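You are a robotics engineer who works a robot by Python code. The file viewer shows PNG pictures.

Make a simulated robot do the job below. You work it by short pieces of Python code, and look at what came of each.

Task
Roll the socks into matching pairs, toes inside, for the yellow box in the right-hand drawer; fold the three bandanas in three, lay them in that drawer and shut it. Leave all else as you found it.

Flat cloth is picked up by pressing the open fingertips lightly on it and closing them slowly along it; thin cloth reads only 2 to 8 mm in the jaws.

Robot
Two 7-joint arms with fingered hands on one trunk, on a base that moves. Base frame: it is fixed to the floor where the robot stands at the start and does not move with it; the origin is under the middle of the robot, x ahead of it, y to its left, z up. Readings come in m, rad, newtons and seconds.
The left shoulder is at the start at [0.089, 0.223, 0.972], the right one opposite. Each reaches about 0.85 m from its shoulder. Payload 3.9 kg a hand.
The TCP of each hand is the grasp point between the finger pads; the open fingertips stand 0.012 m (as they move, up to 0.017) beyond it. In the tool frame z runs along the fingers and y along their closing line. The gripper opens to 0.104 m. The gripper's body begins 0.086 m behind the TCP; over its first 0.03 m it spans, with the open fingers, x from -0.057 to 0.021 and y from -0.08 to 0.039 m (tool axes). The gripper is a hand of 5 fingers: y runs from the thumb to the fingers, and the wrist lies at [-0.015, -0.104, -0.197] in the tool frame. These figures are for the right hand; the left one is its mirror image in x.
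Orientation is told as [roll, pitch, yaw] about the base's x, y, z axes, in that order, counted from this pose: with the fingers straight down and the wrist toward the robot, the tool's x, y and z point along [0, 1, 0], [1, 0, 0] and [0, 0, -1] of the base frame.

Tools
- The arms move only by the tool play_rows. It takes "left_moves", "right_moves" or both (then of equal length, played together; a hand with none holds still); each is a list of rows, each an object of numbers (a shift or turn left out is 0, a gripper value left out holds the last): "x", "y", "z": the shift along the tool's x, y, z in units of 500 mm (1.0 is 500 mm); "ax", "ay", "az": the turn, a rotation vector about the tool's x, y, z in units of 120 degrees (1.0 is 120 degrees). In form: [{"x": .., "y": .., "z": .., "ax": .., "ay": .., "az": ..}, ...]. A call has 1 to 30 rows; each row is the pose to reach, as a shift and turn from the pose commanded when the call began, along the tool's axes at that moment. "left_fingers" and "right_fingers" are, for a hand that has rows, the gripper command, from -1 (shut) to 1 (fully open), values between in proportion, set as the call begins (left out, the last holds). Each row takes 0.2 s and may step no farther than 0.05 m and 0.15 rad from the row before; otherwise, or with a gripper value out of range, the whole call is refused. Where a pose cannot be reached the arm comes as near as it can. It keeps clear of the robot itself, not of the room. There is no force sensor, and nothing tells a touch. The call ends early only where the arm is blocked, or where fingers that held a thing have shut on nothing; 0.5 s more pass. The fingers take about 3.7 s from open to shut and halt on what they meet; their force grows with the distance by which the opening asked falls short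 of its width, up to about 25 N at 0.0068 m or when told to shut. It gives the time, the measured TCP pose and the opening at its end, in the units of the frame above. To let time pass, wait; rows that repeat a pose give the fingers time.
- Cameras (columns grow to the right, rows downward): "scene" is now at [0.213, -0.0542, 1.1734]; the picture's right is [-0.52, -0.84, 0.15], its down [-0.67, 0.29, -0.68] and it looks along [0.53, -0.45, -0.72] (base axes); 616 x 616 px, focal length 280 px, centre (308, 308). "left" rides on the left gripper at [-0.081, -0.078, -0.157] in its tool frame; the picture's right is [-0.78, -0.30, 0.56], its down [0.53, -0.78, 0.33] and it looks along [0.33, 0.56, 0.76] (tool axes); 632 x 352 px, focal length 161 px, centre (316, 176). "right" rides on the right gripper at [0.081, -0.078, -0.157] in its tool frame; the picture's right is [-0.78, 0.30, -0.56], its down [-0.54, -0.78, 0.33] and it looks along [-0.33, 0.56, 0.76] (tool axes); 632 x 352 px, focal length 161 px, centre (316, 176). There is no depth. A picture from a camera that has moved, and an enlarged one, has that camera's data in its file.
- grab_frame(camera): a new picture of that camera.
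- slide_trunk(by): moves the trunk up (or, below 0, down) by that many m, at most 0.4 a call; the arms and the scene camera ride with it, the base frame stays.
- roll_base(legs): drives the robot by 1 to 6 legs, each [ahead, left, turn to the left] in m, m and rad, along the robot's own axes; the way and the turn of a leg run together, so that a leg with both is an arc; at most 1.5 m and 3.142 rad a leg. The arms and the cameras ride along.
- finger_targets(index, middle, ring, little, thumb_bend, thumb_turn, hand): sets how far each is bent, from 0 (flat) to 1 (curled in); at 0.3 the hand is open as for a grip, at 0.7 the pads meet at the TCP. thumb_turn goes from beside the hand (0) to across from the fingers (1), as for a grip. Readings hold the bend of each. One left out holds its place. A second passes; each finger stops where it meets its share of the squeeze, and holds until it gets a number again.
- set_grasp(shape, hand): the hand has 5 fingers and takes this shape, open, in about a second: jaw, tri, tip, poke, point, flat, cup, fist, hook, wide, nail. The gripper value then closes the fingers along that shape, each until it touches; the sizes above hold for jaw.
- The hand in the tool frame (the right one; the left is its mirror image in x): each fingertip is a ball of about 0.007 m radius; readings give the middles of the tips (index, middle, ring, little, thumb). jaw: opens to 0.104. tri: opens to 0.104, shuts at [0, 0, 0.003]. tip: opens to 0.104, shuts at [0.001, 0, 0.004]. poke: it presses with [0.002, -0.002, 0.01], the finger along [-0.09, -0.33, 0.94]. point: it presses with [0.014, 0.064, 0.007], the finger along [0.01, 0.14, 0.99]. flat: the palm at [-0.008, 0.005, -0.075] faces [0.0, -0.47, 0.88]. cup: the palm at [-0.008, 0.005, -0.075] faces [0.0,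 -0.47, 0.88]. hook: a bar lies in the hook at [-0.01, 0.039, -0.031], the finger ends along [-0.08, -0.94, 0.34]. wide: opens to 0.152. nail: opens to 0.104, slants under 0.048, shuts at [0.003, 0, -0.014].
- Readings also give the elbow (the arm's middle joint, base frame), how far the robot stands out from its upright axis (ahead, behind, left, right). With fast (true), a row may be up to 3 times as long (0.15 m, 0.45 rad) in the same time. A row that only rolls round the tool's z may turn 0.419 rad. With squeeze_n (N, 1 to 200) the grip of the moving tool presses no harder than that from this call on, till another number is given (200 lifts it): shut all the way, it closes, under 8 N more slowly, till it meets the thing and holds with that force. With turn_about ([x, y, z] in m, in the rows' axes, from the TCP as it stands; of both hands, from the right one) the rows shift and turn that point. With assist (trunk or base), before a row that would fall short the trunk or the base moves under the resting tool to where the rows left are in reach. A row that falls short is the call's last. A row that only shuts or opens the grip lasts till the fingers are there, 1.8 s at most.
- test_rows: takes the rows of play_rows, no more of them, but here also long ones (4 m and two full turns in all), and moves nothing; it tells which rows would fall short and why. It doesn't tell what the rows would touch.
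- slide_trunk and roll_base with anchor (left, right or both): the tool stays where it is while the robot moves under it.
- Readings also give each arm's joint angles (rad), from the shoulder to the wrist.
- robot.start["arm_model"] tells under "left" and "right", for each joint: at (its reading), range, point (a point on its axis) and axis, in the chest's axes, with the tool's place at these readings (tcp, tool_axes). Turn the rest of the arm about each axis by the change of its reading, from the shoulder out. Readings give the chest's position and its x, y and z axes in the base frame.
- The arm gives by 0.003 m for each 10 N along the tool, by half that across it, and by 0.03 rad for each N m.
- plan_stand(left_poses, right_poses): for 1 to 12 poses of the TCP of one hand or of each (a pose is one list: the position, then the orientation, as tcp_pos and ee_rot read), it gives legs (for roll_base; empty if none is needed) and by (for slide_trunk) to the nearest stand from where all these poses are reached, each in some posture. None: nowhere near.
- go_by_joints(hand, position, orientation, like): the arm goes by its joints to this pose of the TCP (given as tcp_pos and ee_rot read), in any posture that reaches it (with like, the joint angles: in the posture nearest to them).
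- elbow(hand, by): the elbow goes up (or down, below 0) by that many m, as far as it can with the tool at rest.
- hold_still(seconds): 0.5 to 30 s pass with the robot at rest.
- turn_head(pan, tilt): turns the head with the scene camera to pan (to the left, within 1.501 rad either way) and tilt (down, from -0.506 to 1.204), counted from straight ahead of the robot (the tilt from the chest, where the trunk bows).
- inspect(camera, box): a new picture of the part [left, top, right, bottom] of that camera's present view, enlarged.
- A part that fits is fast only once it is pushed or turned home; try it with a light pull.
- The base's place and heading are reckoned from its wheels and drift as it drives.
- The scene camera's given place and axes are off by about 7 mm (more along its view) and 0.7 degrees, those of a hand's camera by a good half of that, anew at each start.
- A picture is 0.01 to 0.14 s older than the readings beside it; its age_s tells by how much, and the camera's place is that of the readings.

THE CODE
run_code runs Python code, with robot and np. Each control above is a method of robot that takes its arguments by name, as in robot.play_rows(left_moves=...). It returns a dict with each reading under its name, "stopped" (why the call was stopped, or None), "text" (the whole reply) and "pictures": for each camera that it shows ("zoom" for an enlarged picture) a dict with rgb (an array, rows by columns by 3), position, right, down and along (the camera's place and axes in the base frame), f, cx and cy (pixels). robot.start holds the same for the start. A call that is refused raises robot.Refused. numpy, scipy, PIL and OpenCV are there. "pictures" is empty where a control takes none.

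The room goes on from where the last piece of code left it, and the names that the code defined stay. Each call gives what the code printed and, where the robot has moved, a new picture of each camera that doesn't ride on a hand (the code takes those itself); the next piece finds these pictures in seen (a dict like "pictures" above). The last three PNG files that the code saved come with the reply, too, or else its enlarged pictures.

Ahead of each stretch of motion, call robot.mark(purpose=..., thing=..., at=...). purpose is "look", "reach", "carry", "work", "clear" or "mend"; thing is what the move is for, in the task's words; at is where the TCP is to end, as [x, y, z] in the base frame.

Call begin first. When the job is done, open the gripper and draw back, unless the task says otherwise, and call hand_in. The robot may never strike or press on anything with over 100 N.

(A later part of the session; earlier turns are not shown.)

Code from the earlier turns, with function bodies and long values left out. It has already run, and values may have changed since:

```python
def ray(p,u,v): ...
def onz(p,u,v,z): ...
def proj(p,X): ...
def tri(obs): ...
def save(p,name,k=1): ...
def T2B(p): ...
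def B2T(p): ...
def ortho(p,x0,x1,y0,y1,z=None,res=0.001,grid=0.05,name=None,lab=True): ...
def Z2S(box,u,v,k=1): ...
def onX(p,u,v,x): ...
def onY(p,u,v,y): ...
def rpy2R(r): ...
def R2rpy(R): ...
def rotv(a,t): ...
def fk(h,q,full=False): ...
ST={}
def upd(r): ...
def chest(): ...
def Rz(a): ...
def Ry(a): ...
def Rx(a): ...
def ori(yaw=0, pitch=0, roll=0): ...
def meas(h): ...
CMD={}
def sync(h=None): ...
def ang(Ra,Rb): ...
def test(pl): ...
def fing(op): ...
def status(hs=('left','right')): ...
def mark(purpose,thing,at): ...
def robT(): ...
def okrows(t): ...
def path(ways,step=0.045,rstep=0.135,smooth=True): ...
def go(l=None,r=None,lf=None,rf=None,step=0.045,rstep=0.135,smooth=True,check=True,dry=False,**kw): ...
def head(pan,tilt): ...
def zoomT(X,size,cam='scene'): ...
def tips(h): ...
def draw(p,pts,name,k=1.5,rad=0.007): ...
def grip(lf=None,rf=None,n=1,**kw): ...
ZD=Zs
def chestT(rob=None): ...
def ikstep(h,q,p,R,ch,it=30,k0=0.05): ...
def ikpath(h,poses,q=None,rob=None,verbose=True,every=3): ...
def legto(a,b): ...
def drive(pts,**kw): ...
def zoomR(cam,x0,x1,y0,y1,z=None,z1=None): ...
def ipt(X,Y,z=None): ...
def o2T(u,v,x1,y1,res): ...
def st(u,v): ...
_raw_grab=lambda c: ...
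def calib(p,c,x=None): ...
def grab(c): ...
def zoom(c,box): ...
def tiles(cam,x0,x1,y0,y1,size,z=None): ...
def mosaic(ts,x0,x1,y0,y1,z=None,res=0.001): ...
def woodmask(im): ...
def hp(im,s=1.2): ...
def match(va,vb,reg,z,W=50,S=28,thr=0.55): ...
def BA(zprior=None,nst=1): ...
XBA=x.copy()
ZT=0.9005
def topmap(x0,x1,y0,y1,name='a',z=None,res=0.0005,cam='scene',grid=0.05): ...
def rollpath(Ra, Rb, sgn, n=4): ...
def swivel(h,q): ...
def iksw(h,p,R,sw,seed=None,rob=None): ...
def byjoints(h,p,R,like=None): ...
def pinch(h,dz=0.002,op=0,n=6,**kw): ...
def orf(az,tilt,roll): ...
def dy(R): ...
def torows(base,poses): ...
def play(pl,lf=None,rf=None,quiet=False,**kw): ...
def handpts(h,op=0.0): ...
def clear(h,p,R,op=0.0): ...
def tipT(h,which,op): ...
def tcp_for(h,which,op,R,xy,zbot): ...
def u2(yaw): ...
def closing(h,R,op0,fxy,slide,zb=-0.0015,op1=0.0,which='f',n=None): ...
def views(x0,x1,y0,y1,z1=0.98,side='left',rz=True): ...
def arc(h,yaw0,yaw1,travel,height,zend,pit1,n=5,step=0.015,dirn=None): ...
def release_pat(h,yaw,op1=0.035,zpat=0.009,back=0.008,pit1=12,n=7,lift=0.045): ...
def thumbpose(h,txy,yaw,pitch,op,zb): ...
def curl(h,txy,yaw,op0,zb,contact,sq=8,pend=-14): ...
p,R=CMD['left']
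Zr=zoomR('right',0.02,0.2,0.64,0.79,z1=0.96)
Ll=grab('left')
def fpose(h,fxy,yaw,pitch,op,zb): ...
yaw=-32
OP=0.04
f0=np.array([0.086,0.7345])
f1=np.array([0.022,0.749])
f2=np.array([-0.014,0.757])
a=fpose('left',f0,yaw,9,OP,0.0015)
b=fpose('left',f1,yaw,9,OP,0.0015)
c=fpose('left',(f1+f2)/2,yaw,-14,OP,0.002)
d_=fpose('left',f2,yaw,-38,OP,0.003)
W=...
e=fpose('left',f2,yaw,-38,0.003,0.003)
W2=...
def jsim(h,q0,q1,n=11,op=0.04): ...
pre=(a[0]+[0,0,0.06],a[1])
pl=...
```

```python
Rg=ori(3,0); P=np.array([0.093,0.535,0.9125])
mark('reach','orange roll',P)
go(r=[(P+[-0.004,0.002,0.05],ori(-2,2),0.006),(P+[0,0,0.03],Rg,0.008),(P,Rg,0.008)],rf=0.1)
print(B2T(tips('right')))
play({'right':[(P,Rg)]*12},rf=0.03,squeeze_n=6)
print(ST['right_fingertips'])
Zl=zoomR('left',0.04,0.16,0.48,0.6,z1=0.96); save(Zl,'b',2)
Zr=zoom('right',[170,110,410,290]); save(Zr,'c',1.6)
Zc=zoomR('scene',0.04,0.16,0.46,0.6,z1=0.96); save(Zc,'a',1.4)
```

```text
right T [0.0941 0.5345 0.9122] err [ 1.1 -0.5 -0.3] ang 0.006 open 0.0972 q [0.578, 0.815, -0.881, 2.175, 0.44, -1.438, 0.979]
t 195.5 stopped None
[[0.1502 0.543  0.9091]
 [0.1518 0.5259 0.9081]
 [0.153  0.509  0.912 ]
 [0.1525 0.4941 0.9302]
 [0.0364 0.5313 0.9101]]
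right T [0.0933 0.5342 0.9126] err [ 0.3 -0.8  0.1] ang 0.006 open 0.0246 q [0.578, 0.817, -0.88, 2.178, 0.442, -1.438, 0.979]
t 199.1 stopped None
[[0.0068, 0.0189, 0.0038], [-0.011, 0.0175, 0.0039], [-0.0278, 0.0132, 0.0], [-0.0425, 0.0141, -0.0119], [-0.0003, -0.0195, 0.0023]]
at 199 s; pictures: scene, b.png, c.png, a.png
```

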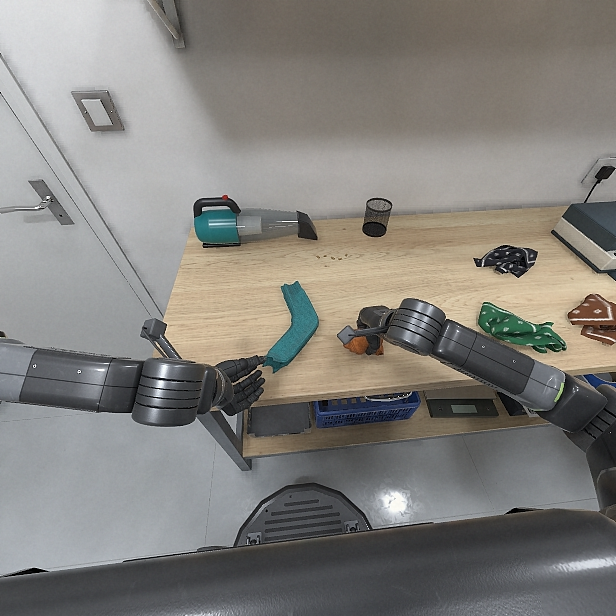

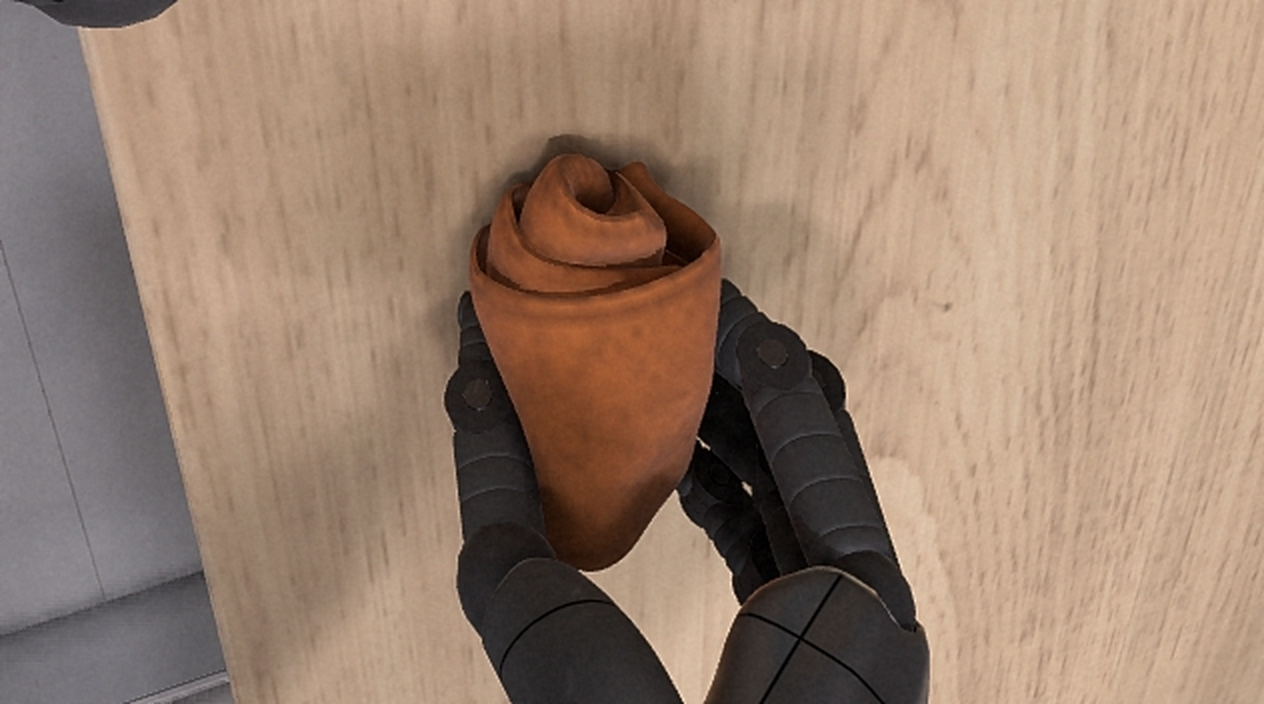

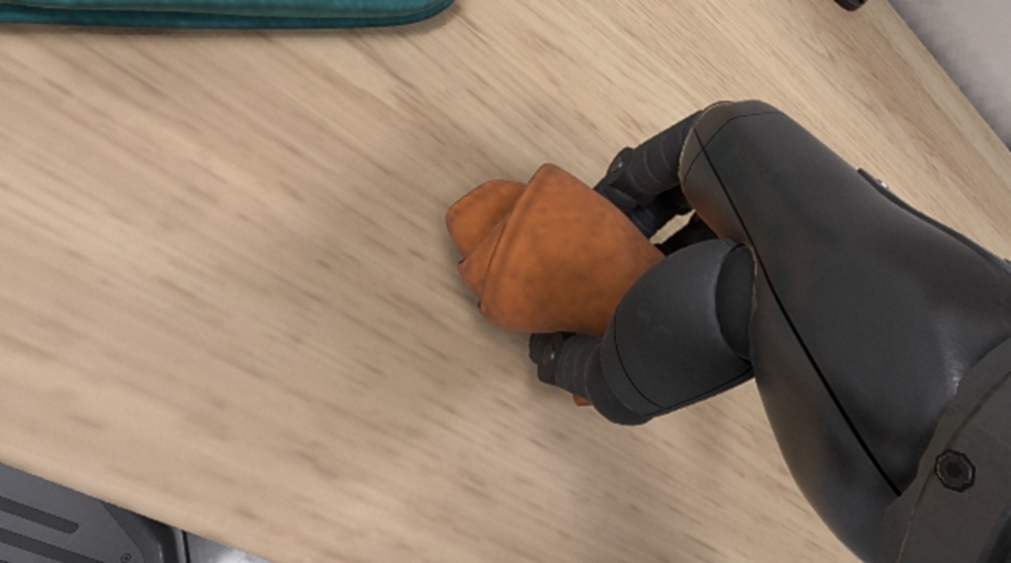

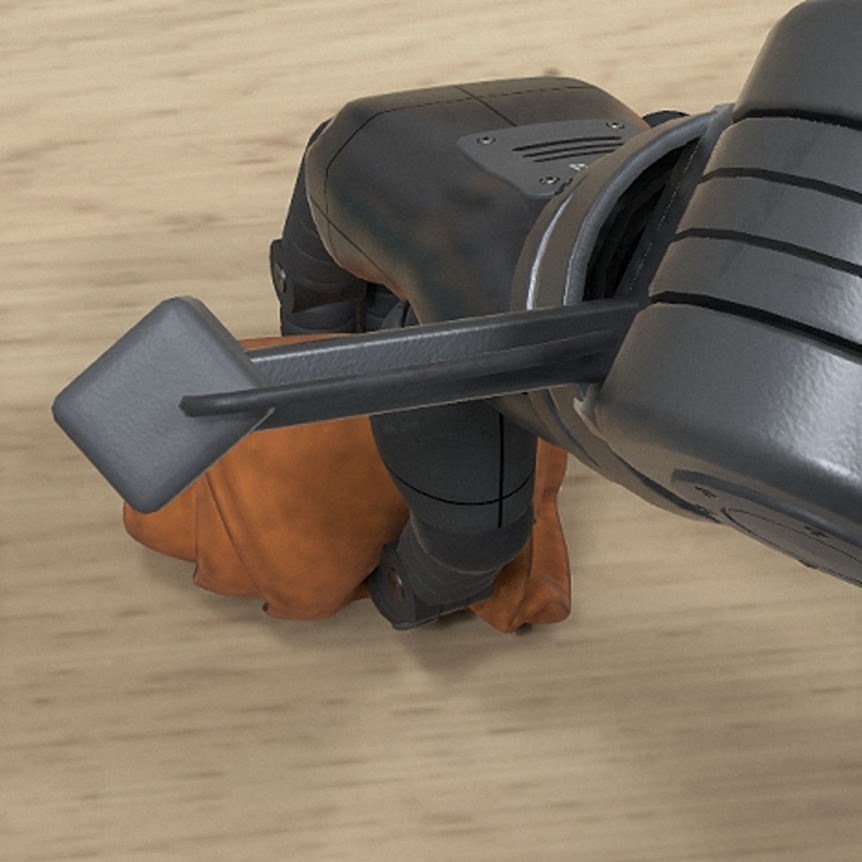

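```python
mark('carry','orange roll to the yellow box',[-0.16,-0.12,0.78])
go(r=[(P+[0,0,0.03],Rg,0.012),(P+[-0.005,-0.02,0.075],Rg,0.025)])
Zr=zoom('right',[170,110,410,290]); save(Zr,'c',1.6)
Zl=zoomR('left',0.04,0.16,0.46,0.58,z=0.96,z1=1.04); save(Zl,'b',1.6)
head(-1.0,0.85)
S6=grab('scene'); save(S6,'a',2)
```

```text
right T [0.0884 0.5144 0.9879] err [ 0.4 -0.6  0.4] ang 0.004 open 0.0244 q [0.688, 0.88, -0.757, 2.283, 0.646, -1.585, 0.946]
t 200.7 stopped None
at 202 s; pictures: scene, c.png, b.png, a.png
```

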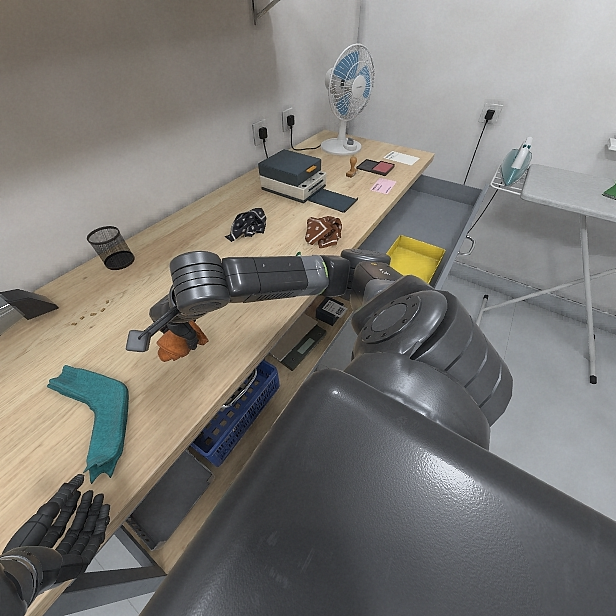

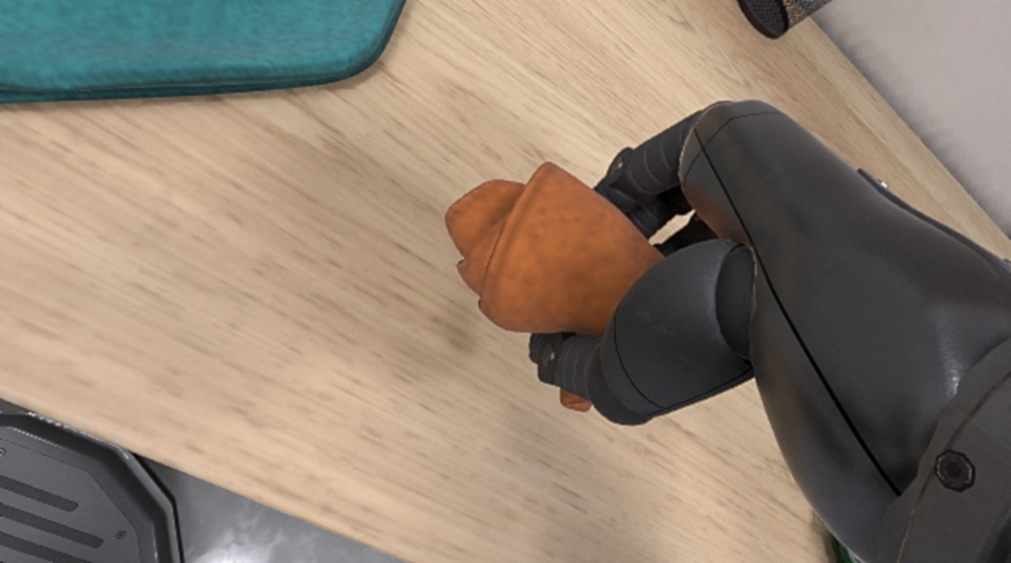

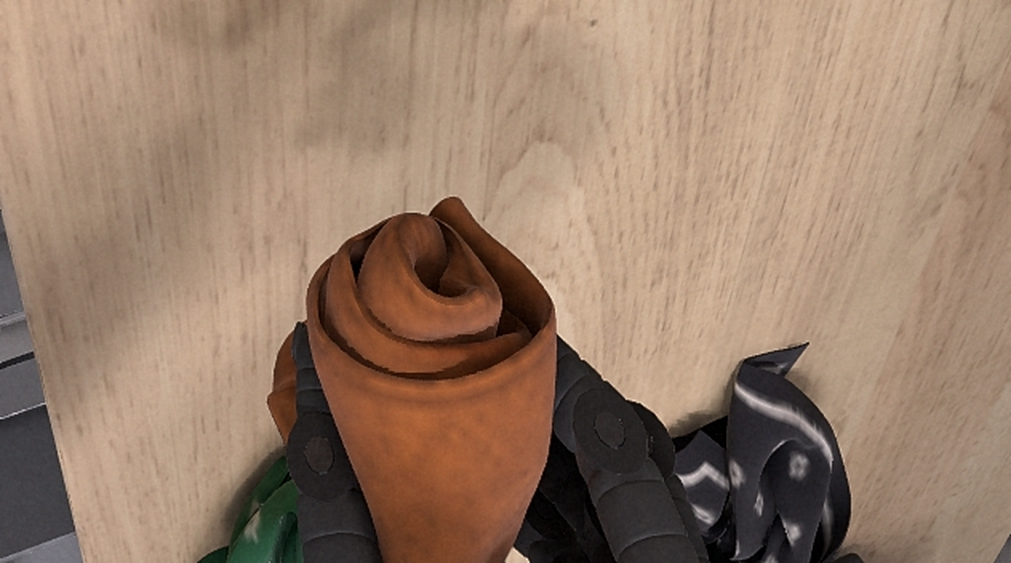

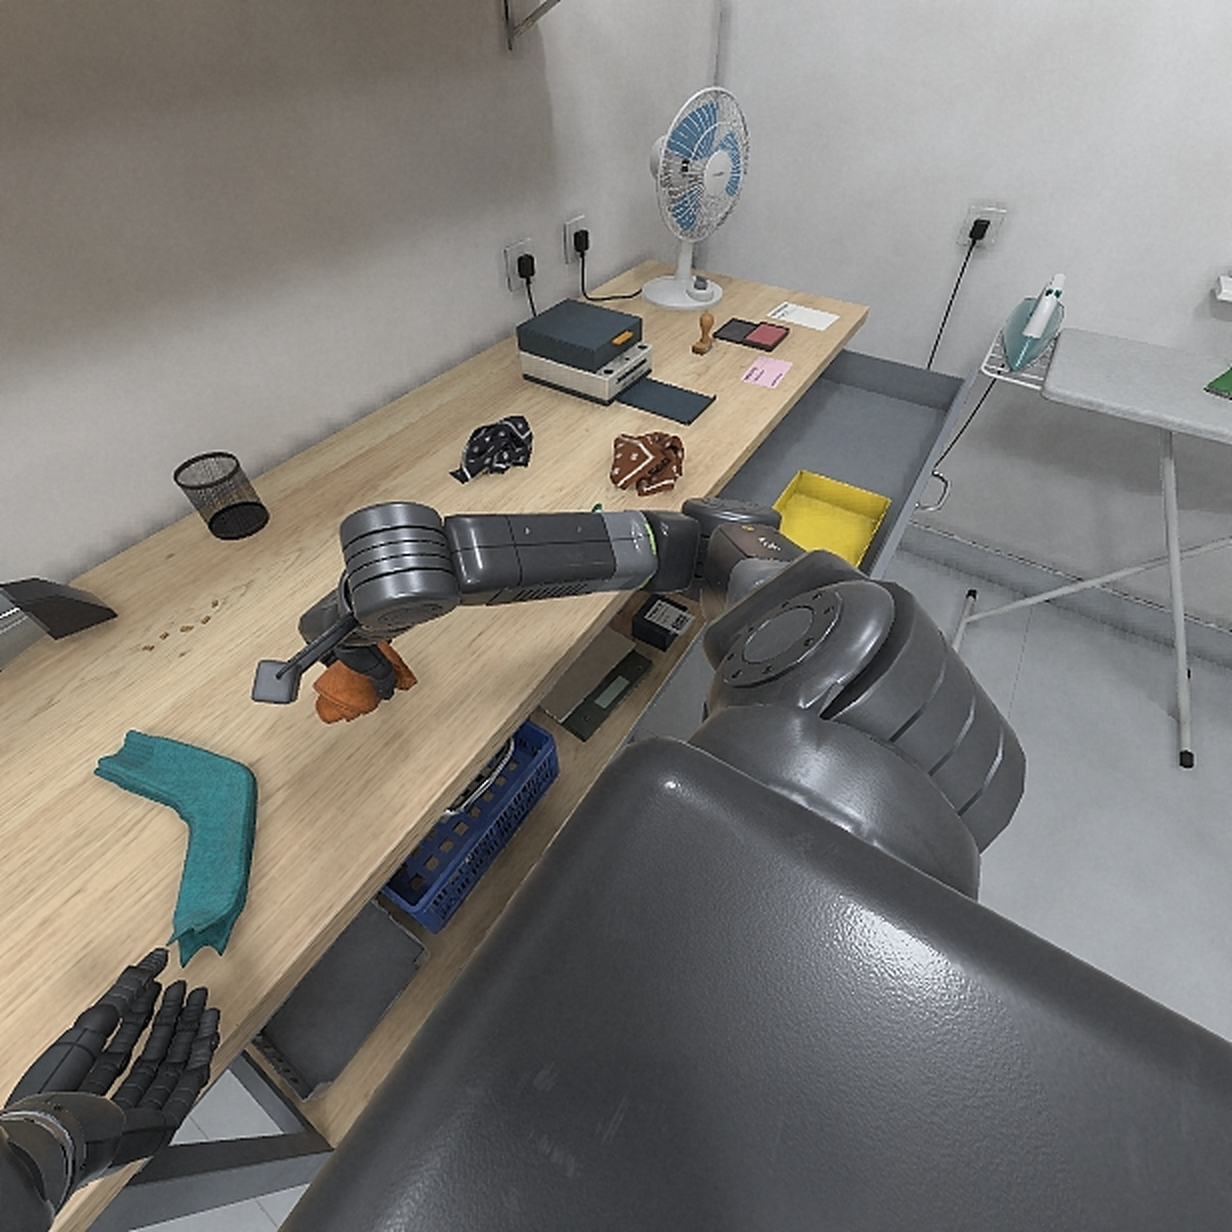

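```python
def shiftpic(p,dx,dy,dth):
    q=dict(p); R=Rz(dth); q['position']=R@p['position']+[dx,dy,0]
    for k in('right','down','along'): q[k]=R@p[k]
    return q
ZD1=shiftpic(calib(ZD,'scene'),*XBA[19:22])
Zb=zoom('scene',[370,165,490,285]); save(Zb,'a',1.5)
k=1.8
for nm,a_,b_ in [('box rim far-back',(512,547),(799,469)),('box rim far-front',(606,712),(892,499)),('box floor far-back',(510,585),(799,496)),('drawer floor edge',(860,378),None)]:
    if b_ is None: continue
    X,e=tri([(ZD1,a_[0]/k,a_[1]/k),(S6,b_[0]/2,b_[1]/2)]); print(nm,B2T(X),np.round(e,4))
for z in (0.79,0.8): print('box rim',z,[B2T(onz(ZD1,u/k,v/k,z))[:2] for u,v in [(137,658),(512,547),(606,712),(178,862)]])
print('front top corner',[B2T(onz(ZD1,133/k,890/k,z)) for z in (0.855,0.86,0.865)])
print('left wall top',[B2T(onz(ZD1,u/k,v/k,0.85)) for u,v in [(90,553),(152,872)]])
```

```text
box rim far-back [-0.0855 -0.3491  0.805 ] [0.0013 0.0013]
box rim far-front [-0.2665 -0.3425  0.8117] [0.0004 0.0004]
box floor far-back [-0.0968 -0.3465  0.753 ] [0.0054 0.0054]
box rim 0.79 [array([-0.0741, -0.0114]), array([-0.0762, -0.355 ]), array([-0.2571, -0.3517]), array([-0.2546, -0.0092])]
box rim 0.8 [array([-0.0814, -0.0122]), array([-0.0834, -0.3506]), array([-0.2617, -0.3473]), array([-0.2592, -0.01  ])]
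front top corner [array([-0.2916,  0.0154,  0.855 ]), array([-0.2939,  0.0148,  0.86  ]), array([-0.2961,  0.0141,  0.865 ])]
left wall top [array([-0.0008,  0.0029,  0.85  ]), array([-0.2824,  0.0028,  0.85  ])]
at 202 s; pictures: a.png
```

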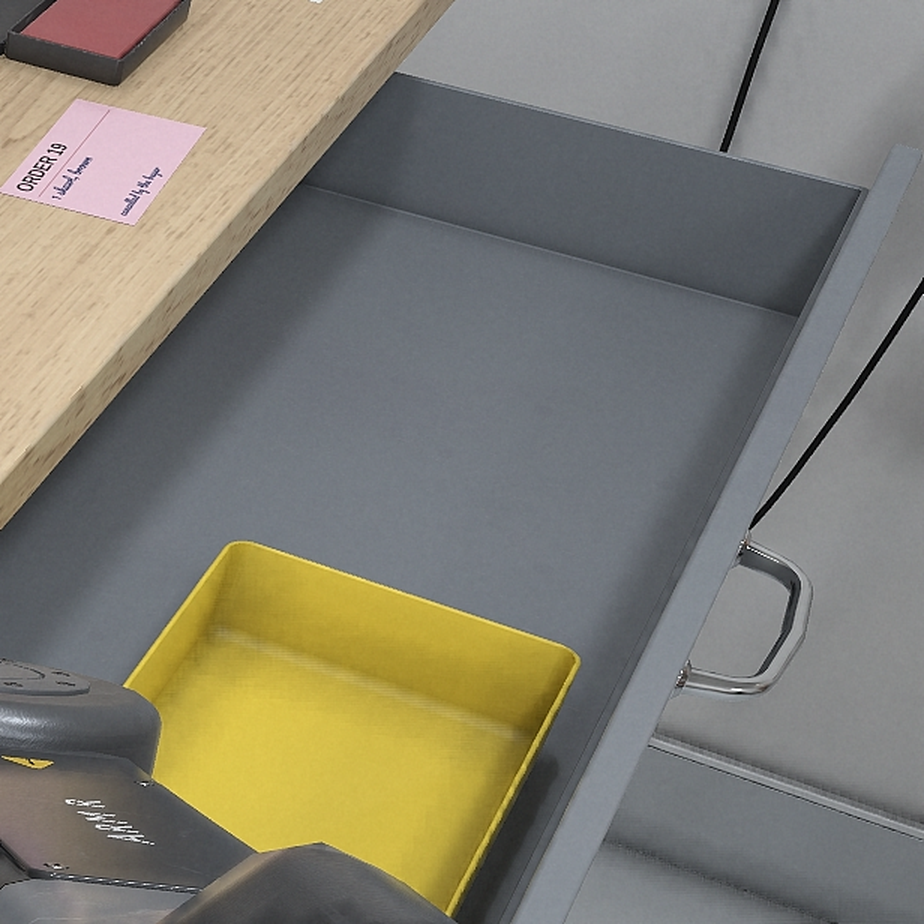

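```python
X,e=tri([(ZD1,510/k,585/k),(Zb,222/1.5,630/1.5)]); print('box floor',B2T(X),e)
for z in (0.745,0.755,0.765): print(z,[B2T(onz(ZD1,u/k,v/k,z))[1].round(4) for u,v in [(860,378),(1010,515)]],[B2T(onz(Zb,u/1.5,v/1.5,z))[:2] for u,v in [(305,183),(797,317)]])
Rb=ori(-78,-3)
W=[([0.06,0.33,1.01],ori(-25,-2)),([-0.06,0.08,0.99],ori(-58,-3)),([-0.165,-0.105,0.93],Rb),([-0.172,-0.12,0.86],Rb,0.03)]
go(r=W+[([-0.172,-0.12,0.77],Rb)],dry=True)
go(r=W,step=0.04,rstep=0.11)
Rr=grab('right'); save(Rr,'b',2)
Zb=zoomT([-0.17,-0.15,0.8],120); save(Zb,'a',1.5)
```

```text
box floor [-0.0946 -0.3475  0.7544] [0.0026385858320919302, 0.0026385858320918452]
0.745 [np.float64(-0.8669), np.float64(-0.8655)] [array([ 0.0392, -0.8721]), array([-0.2856, -0.869 ])]
0.755 [np.float64(-0.8556), np.float64(-0.8543)] [array([ 0.0346, -0.8507]), array([-0.2856, -0.8476])]
0.765 [np.float64(-0.8444), np.float64(-0.843)] [array([ 0.03  , -0.8293]), array([-0.2857, -0.8263])]
20 rows: ['every row is in reach']
right T [-0.1723 -0.1219  0.8598] err [-0.3 -1.9 -0.2] ang 0.005 open 0.0244 q [0.326, 1.726, -1.45, 1.173, 0.983, -0.264, 1.745]
t 206.8 stopped None
at 207 s; pictures: scene, b.png, a.png
```

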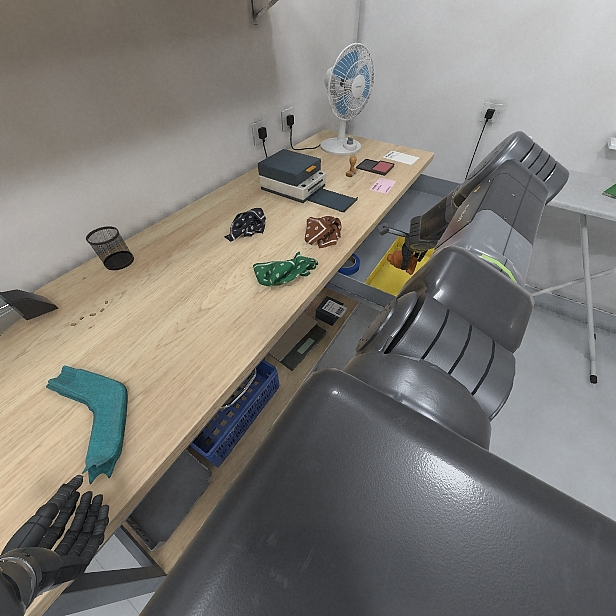

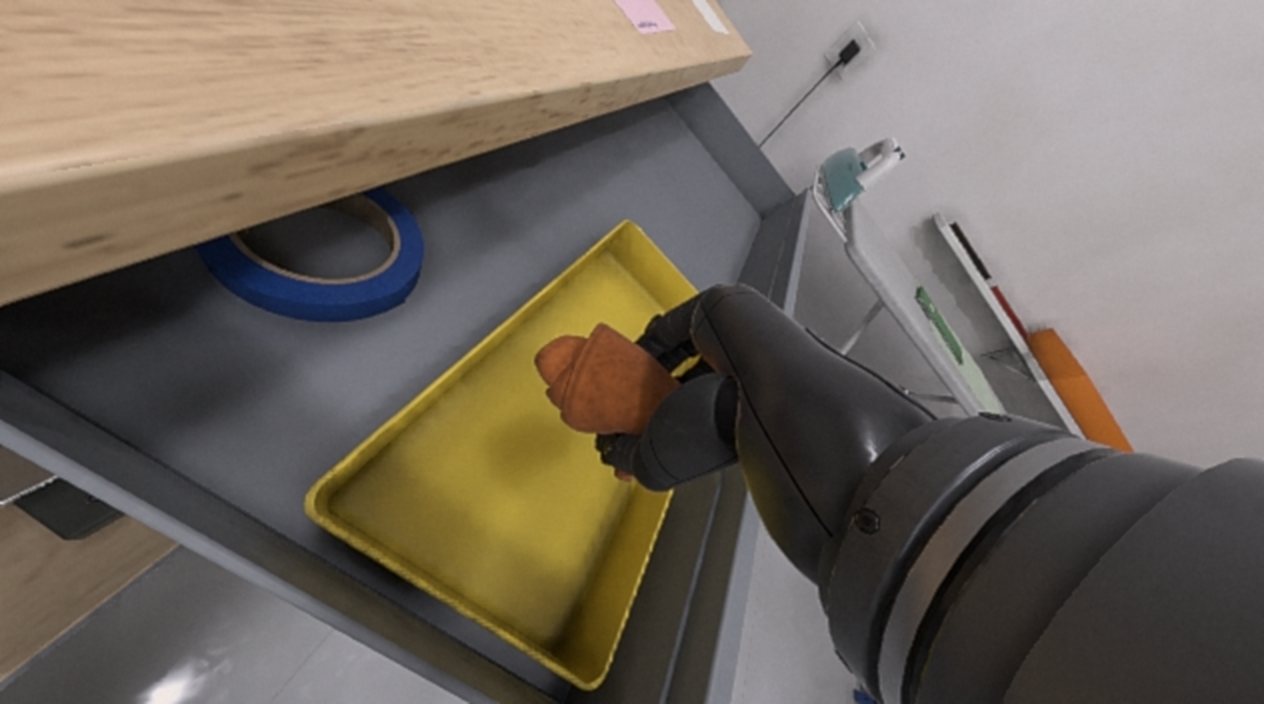

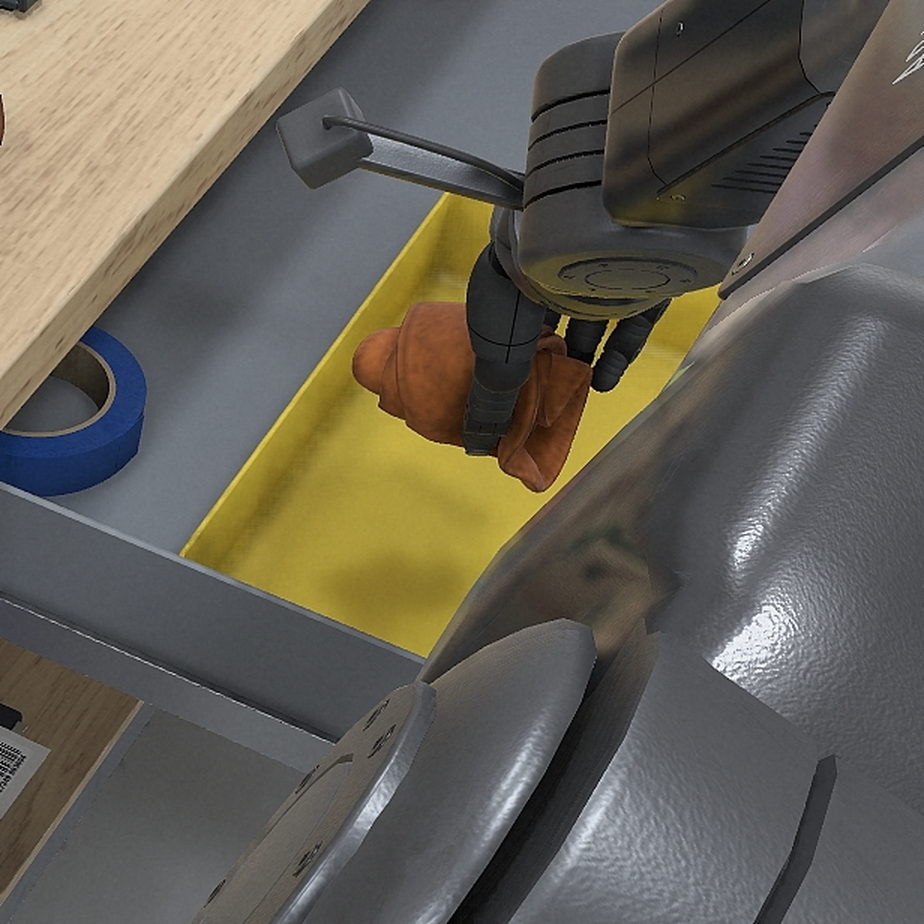

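```python
X,e=tri([(ZD1,155/k,690/k),(Rr,326/2,510/2)]); print('floor near-back',B2T(X),e)
X,e=tri([(ZD1,510/k,585/k),(Rr,606/2,250/2)]); print('floor far-back',B2T(X),e)
X,e=tri([(ZD1,137/k,658/k),(Rr,306/2,505/2)]); print('rim near-back',B2T(X),e)
Rb=ori(-82,0)
go(r=[([-0.178,-0.115,0.80],Rb,0.025),([-0.178,-0.115,0.772],Rb,0.008)])
Zr=zoom('right',[170,110,410,290]); save(Zr,'c',1.6)
```

```text
floor near-back [-0.0936 -0.0157  0.7658] [0.002498149505620076, 0.0024981495056200795]
floor far-back [-0.091  -0.3492  0.7526] [0.0005535205507352259, 0.000553520550735197]
rim near-back [-0.0909 -0.013   0.8131] [0.00015960448801652263, 0.00015960448801651567]
right T [-0.1772 -0.1152  0.7725] err [ 0.8 -0.2  0.5] ang 0.006 open 0.0244 q [0.274, 1.484, -1.457, 0.918, 1.14, -0.23, 1.656]
t 209.6 stopped None
at 210 s; pictures: scene, c.png
```

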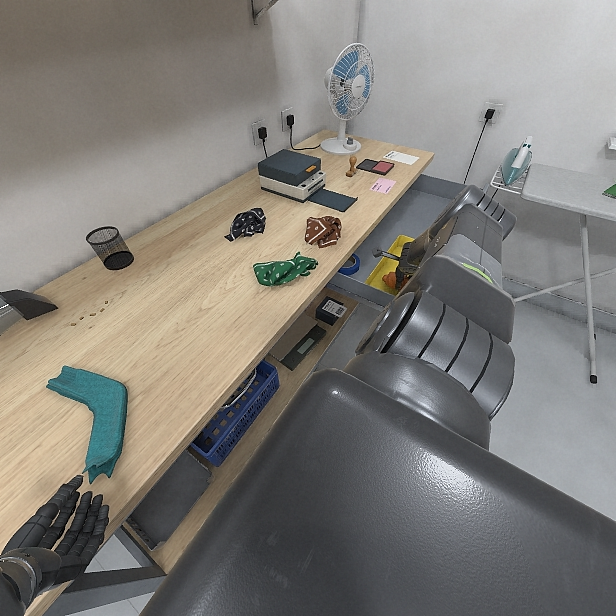

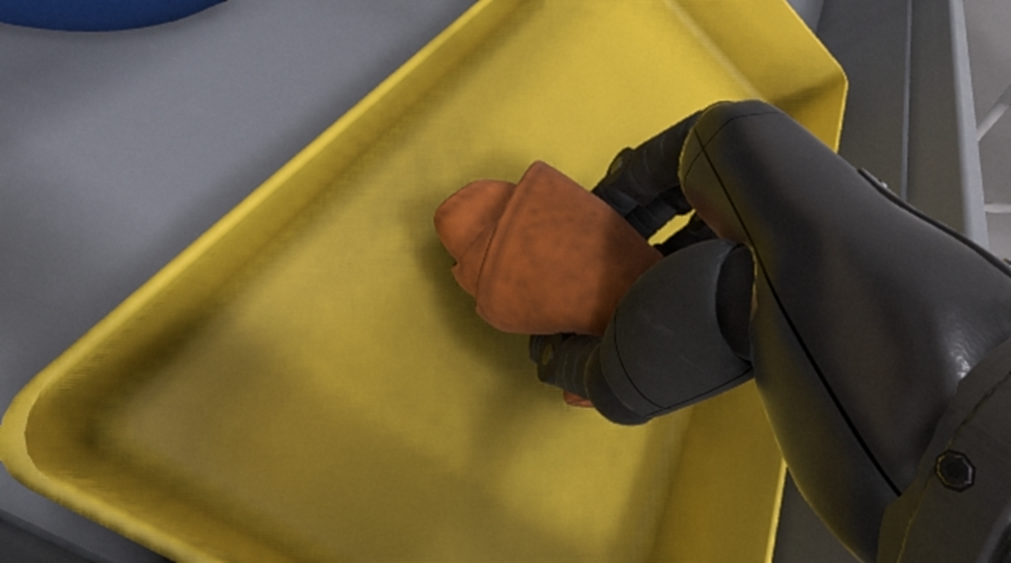

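```python
mark('clear','orange roll',[-0.15,-0.07,0.95])
p,R=CMD['right']
play({'right':[(p,R)]*9},rf=0.078)
Zr=zoom('right',[170,110,410,290]); save(Zr,'c',1.6)
go(r=[(p+[0,0,0.04],R,0.012),(p+[0.0,0.0,0.12],R,0.03)])
Zr=zoomR('right',-0.25,-0.1,-0.19,-0.04,z=0.757,z1=0.82); save(Zr,'b',1.6)
Zb=zoomT([-0.17,-0.12,0.78],70); save(Zb,'a',1.4)
```

```text
right T [-0.1773 -0.1152  0.772 ] err [ 0.7 -0.2  0. ] ang 0.005 open 0.0768 q [0.272, 1.482, -1.459, 0.916, 1.141, -0.23, 1.653]
t 212.3 stopped None
right T [-0.1778 -0.1147  0.8928] err [0.2 0.3 0.8] ang 0.006 open 0.0768 q [0.291, 1.817, -1.382, 1.241, 1.293, -0.326, 1.494]
t 214.0 stopped None
at 214 s; pictures: scene, c.png, b.png, a.png
```

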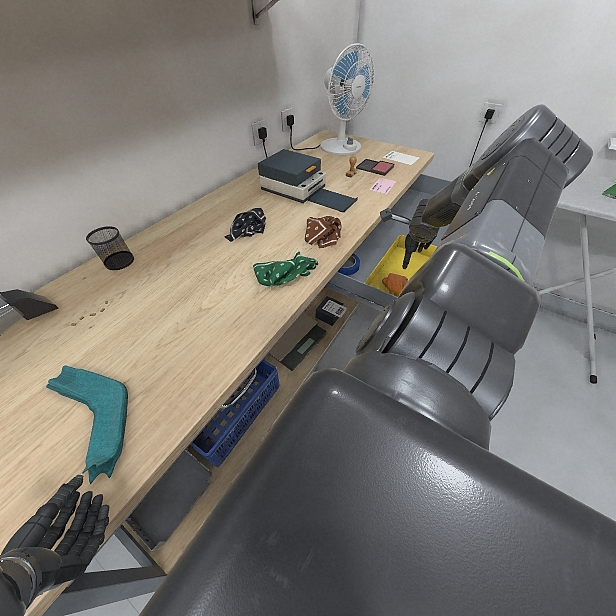

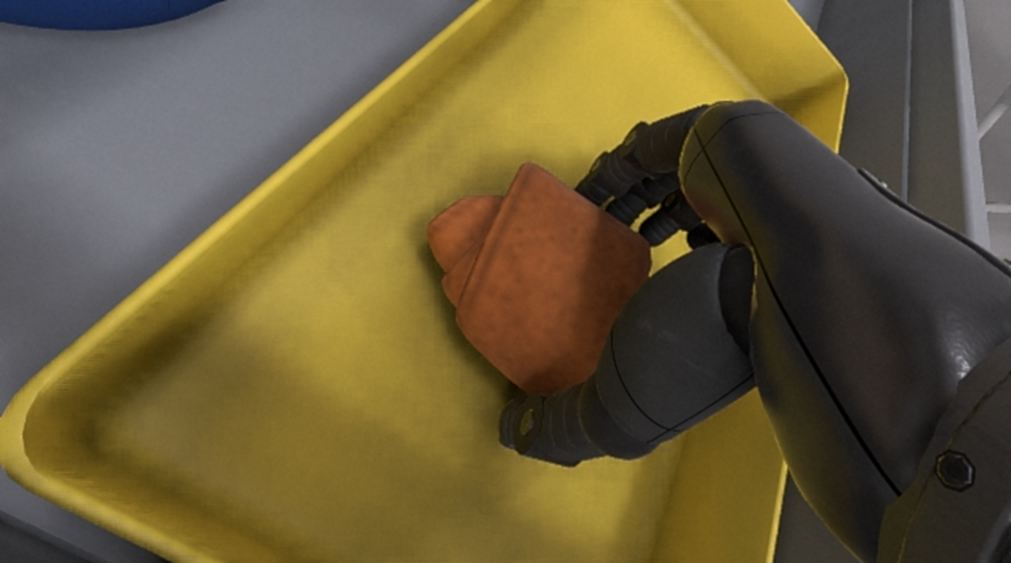

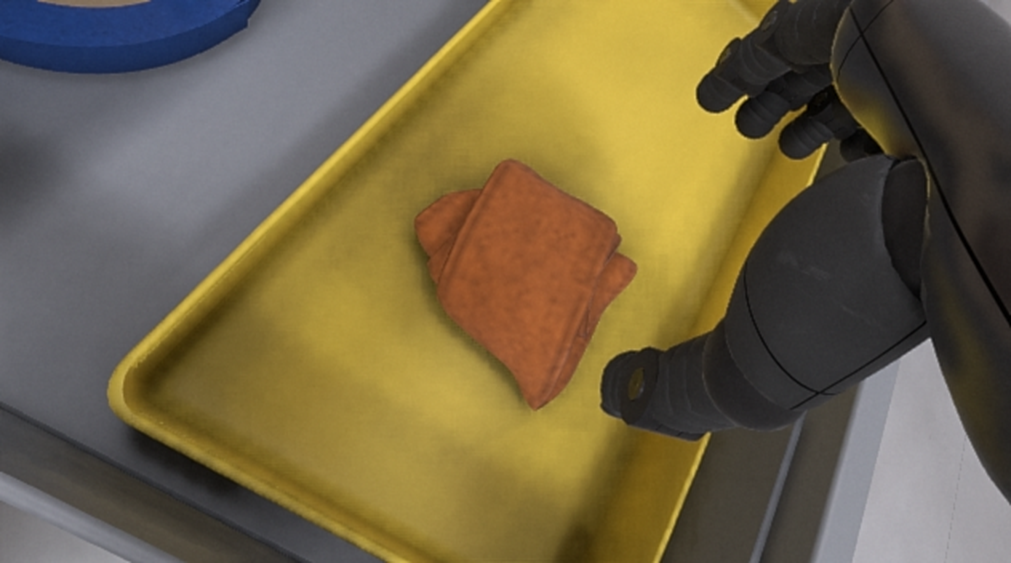

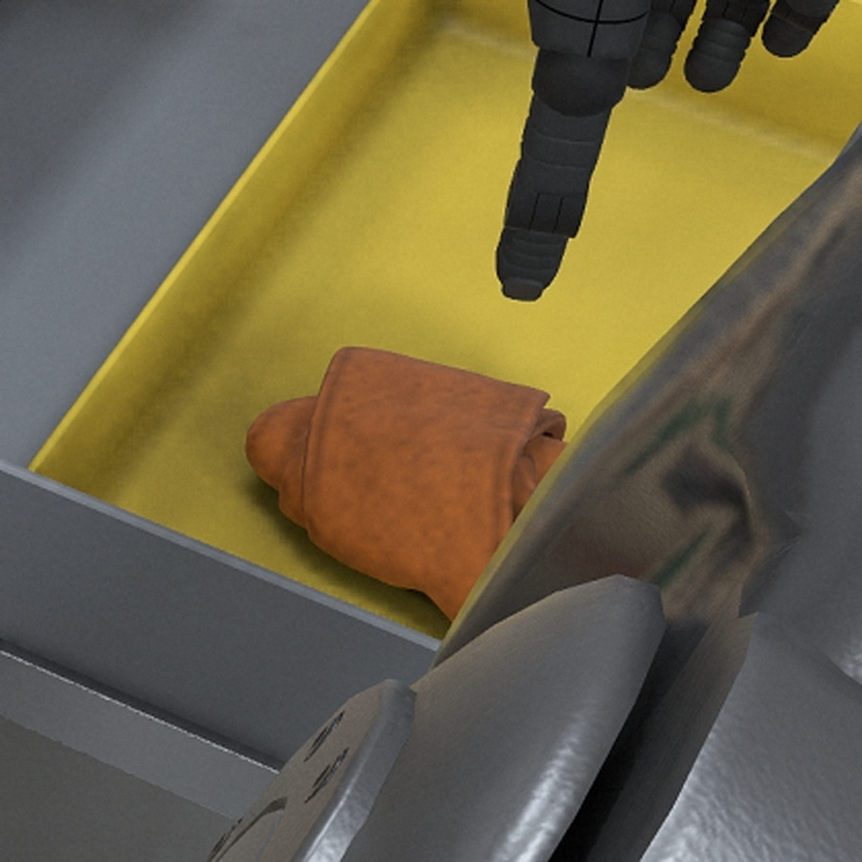

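```python
head(0.0,0.85)
mark('reach','teal socks, toes',a[0])
q1,err=iksw('left',pre[0],pre[1],52,seed=[0.8,0.6,-1,2.1,0.5,-1.3,1.0])
byjoints('left',pre[0],pre[1],q1)
Wr=[([-0.13,-0.03,0.98],ori(-65,-3)),([0.0,0.2,1.01],ori(-25,-3)),([0.075,0.41,1.0],ori(22,-8))]
Wl=[(a[0]+[0,0,0.04],a[1]),(a[0]+[0,0,0.02],a[1]),(a[0],a[1],0.03)]
go(l=Wl,r=Wr,lf=OP,rf=0.06)
Zs=topmap(-0.06,0.2,0.64,0.86,z=ZT+0.008,res=0.0003)
Rr=grab('right'); save(Rr,'b',2)
Ll=zoom('left',[222,110,462,290]); save(Ll,'c',1.6)
print(B2T(tips('left')))
```

```text
left T [0.0624 0.7467 0.9793] err [ 0.1 -0.2  0.3] ang 0.003 open 0.0192 q [0.855, 0.426, -0.956, 2.096, 0.74, -1.703, 0.672]
t 221.1 stopped None
left T [0.0629 0.747  0.9197] err [0.6 0.  0.7] ang 0.003 open 0.0408 q [0.75, 0.452, -1.023, 2.042, 0.627, -1.562, 0.642]
right T [0.075  0.4093 0.9997] err [-0.  -0.7 -0.3] ang 0.005 open 0.0596 q [0.051, 1.398, -0.188, 2.239, 1.058, -0.824, 0.419]
t 225.7 stopped None
[[0.082  0.7287 0.9123]
 [0.0903 0.7427 0.911 ]
 [0.1001 0.7561 0.9151]
 [0.1112 0.7674 0.9266]
 [0.039  0.7621 0.921 ]]
at 226 s; pictures: scene, a.png, b.png, c.png
```

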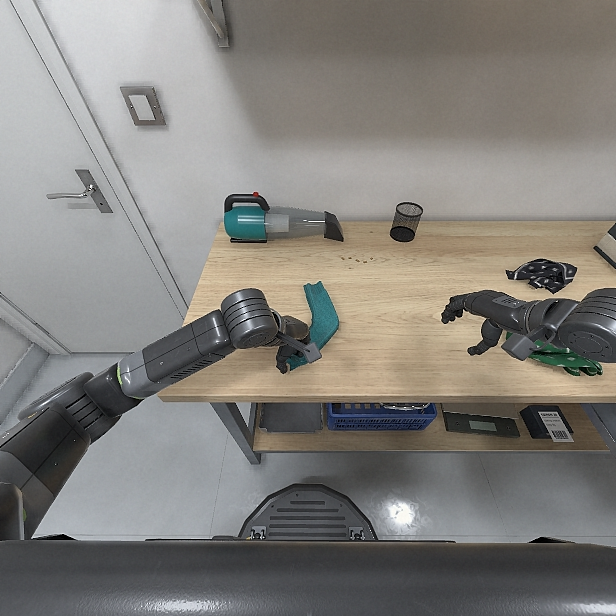

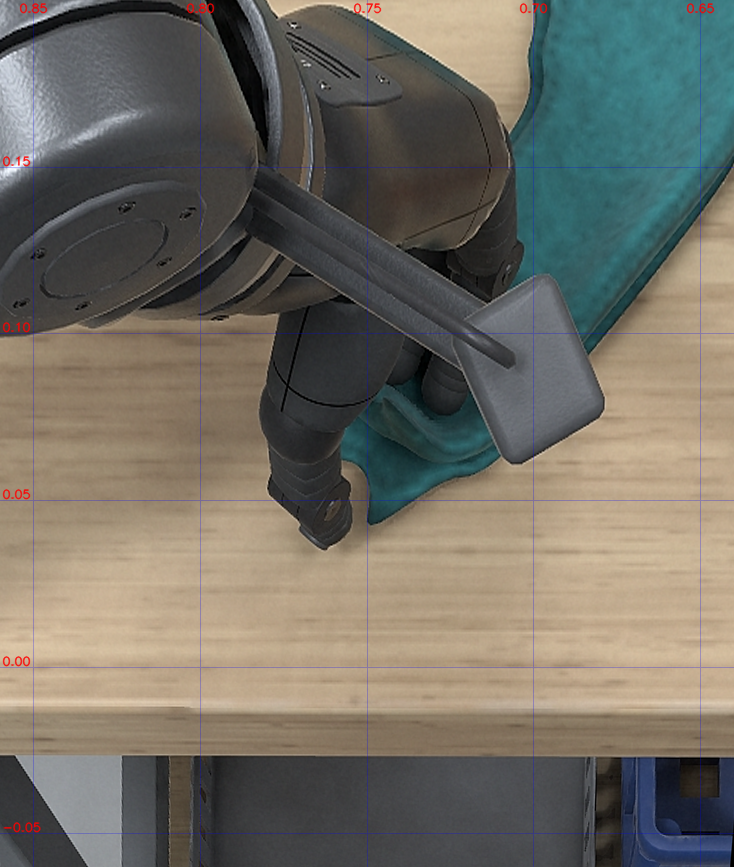

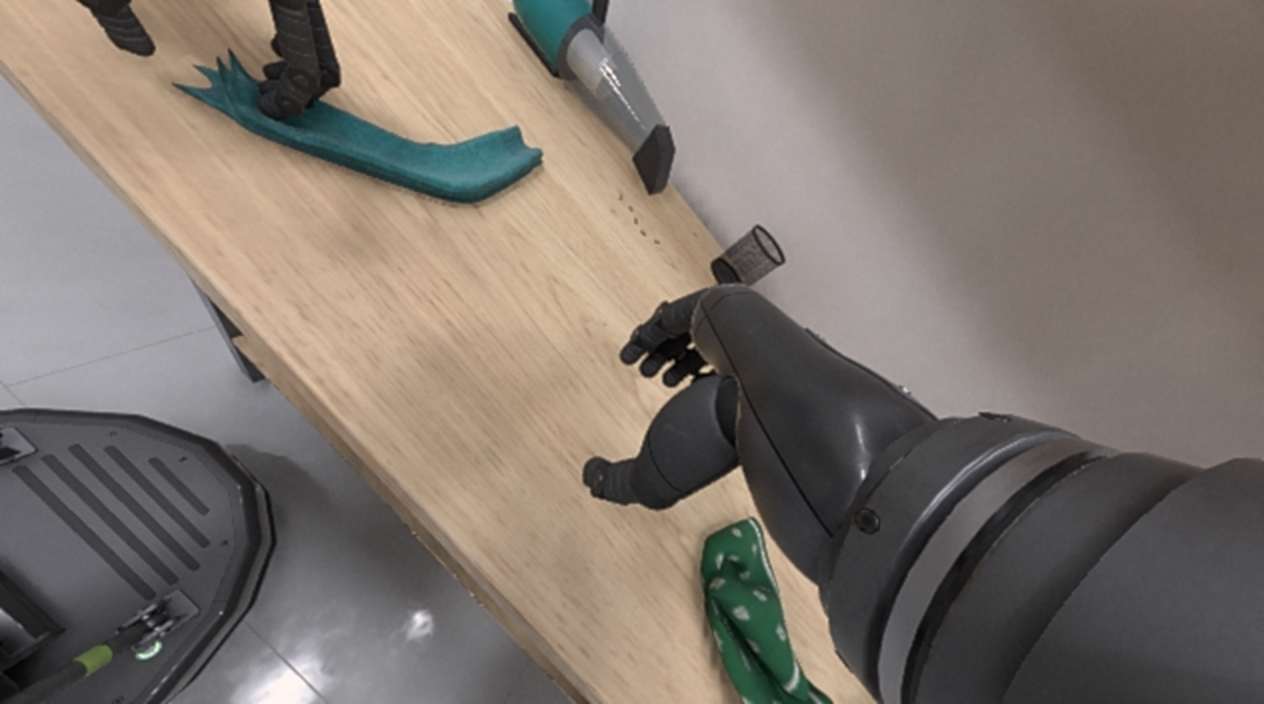

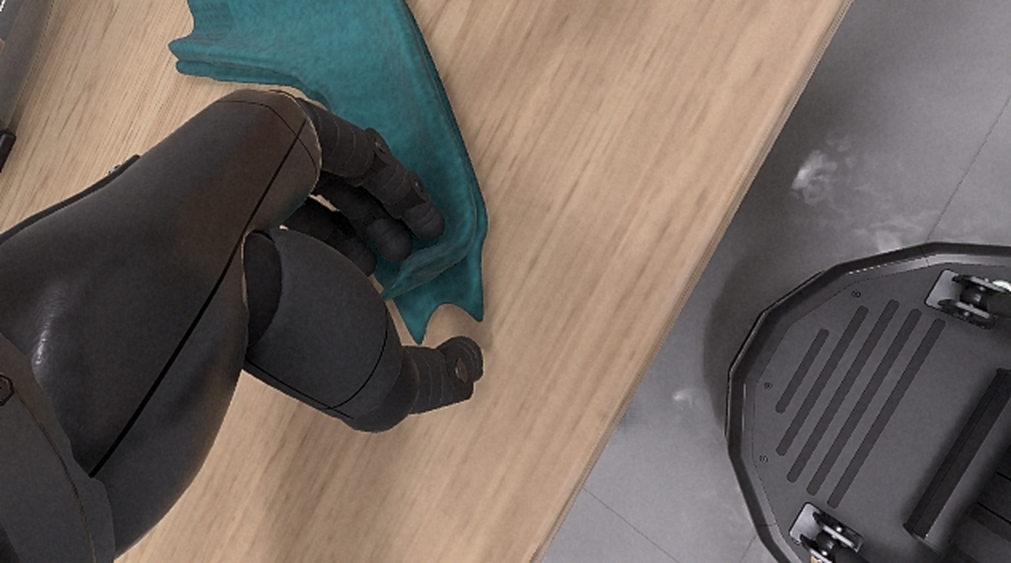

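```python
Zr=zoom('right',[50,0,190,79]); save(Zr,'a',2)
Zl=zoom('left',[290,150,370,210]); save(Zl,'b',2)
X,e=tri([(Rr,173/2,84/2),(Ll,482/1.6,321/1.6)]); print(B2T(X),e)
X,e=tri([(Rr,194/2,66/2),(Ll,418/1.6,344/1.6)]); print(B2T(X),e)
```

```text
[0.0445 0.749  0.9056] [0.0005773464260588799, 0.0005773464260591198]
[0.065  0.7727 0.9016] [0.00010390697058752702, 0.00010390697058748715]
at 226 s; pictures: a.png, b.png
```

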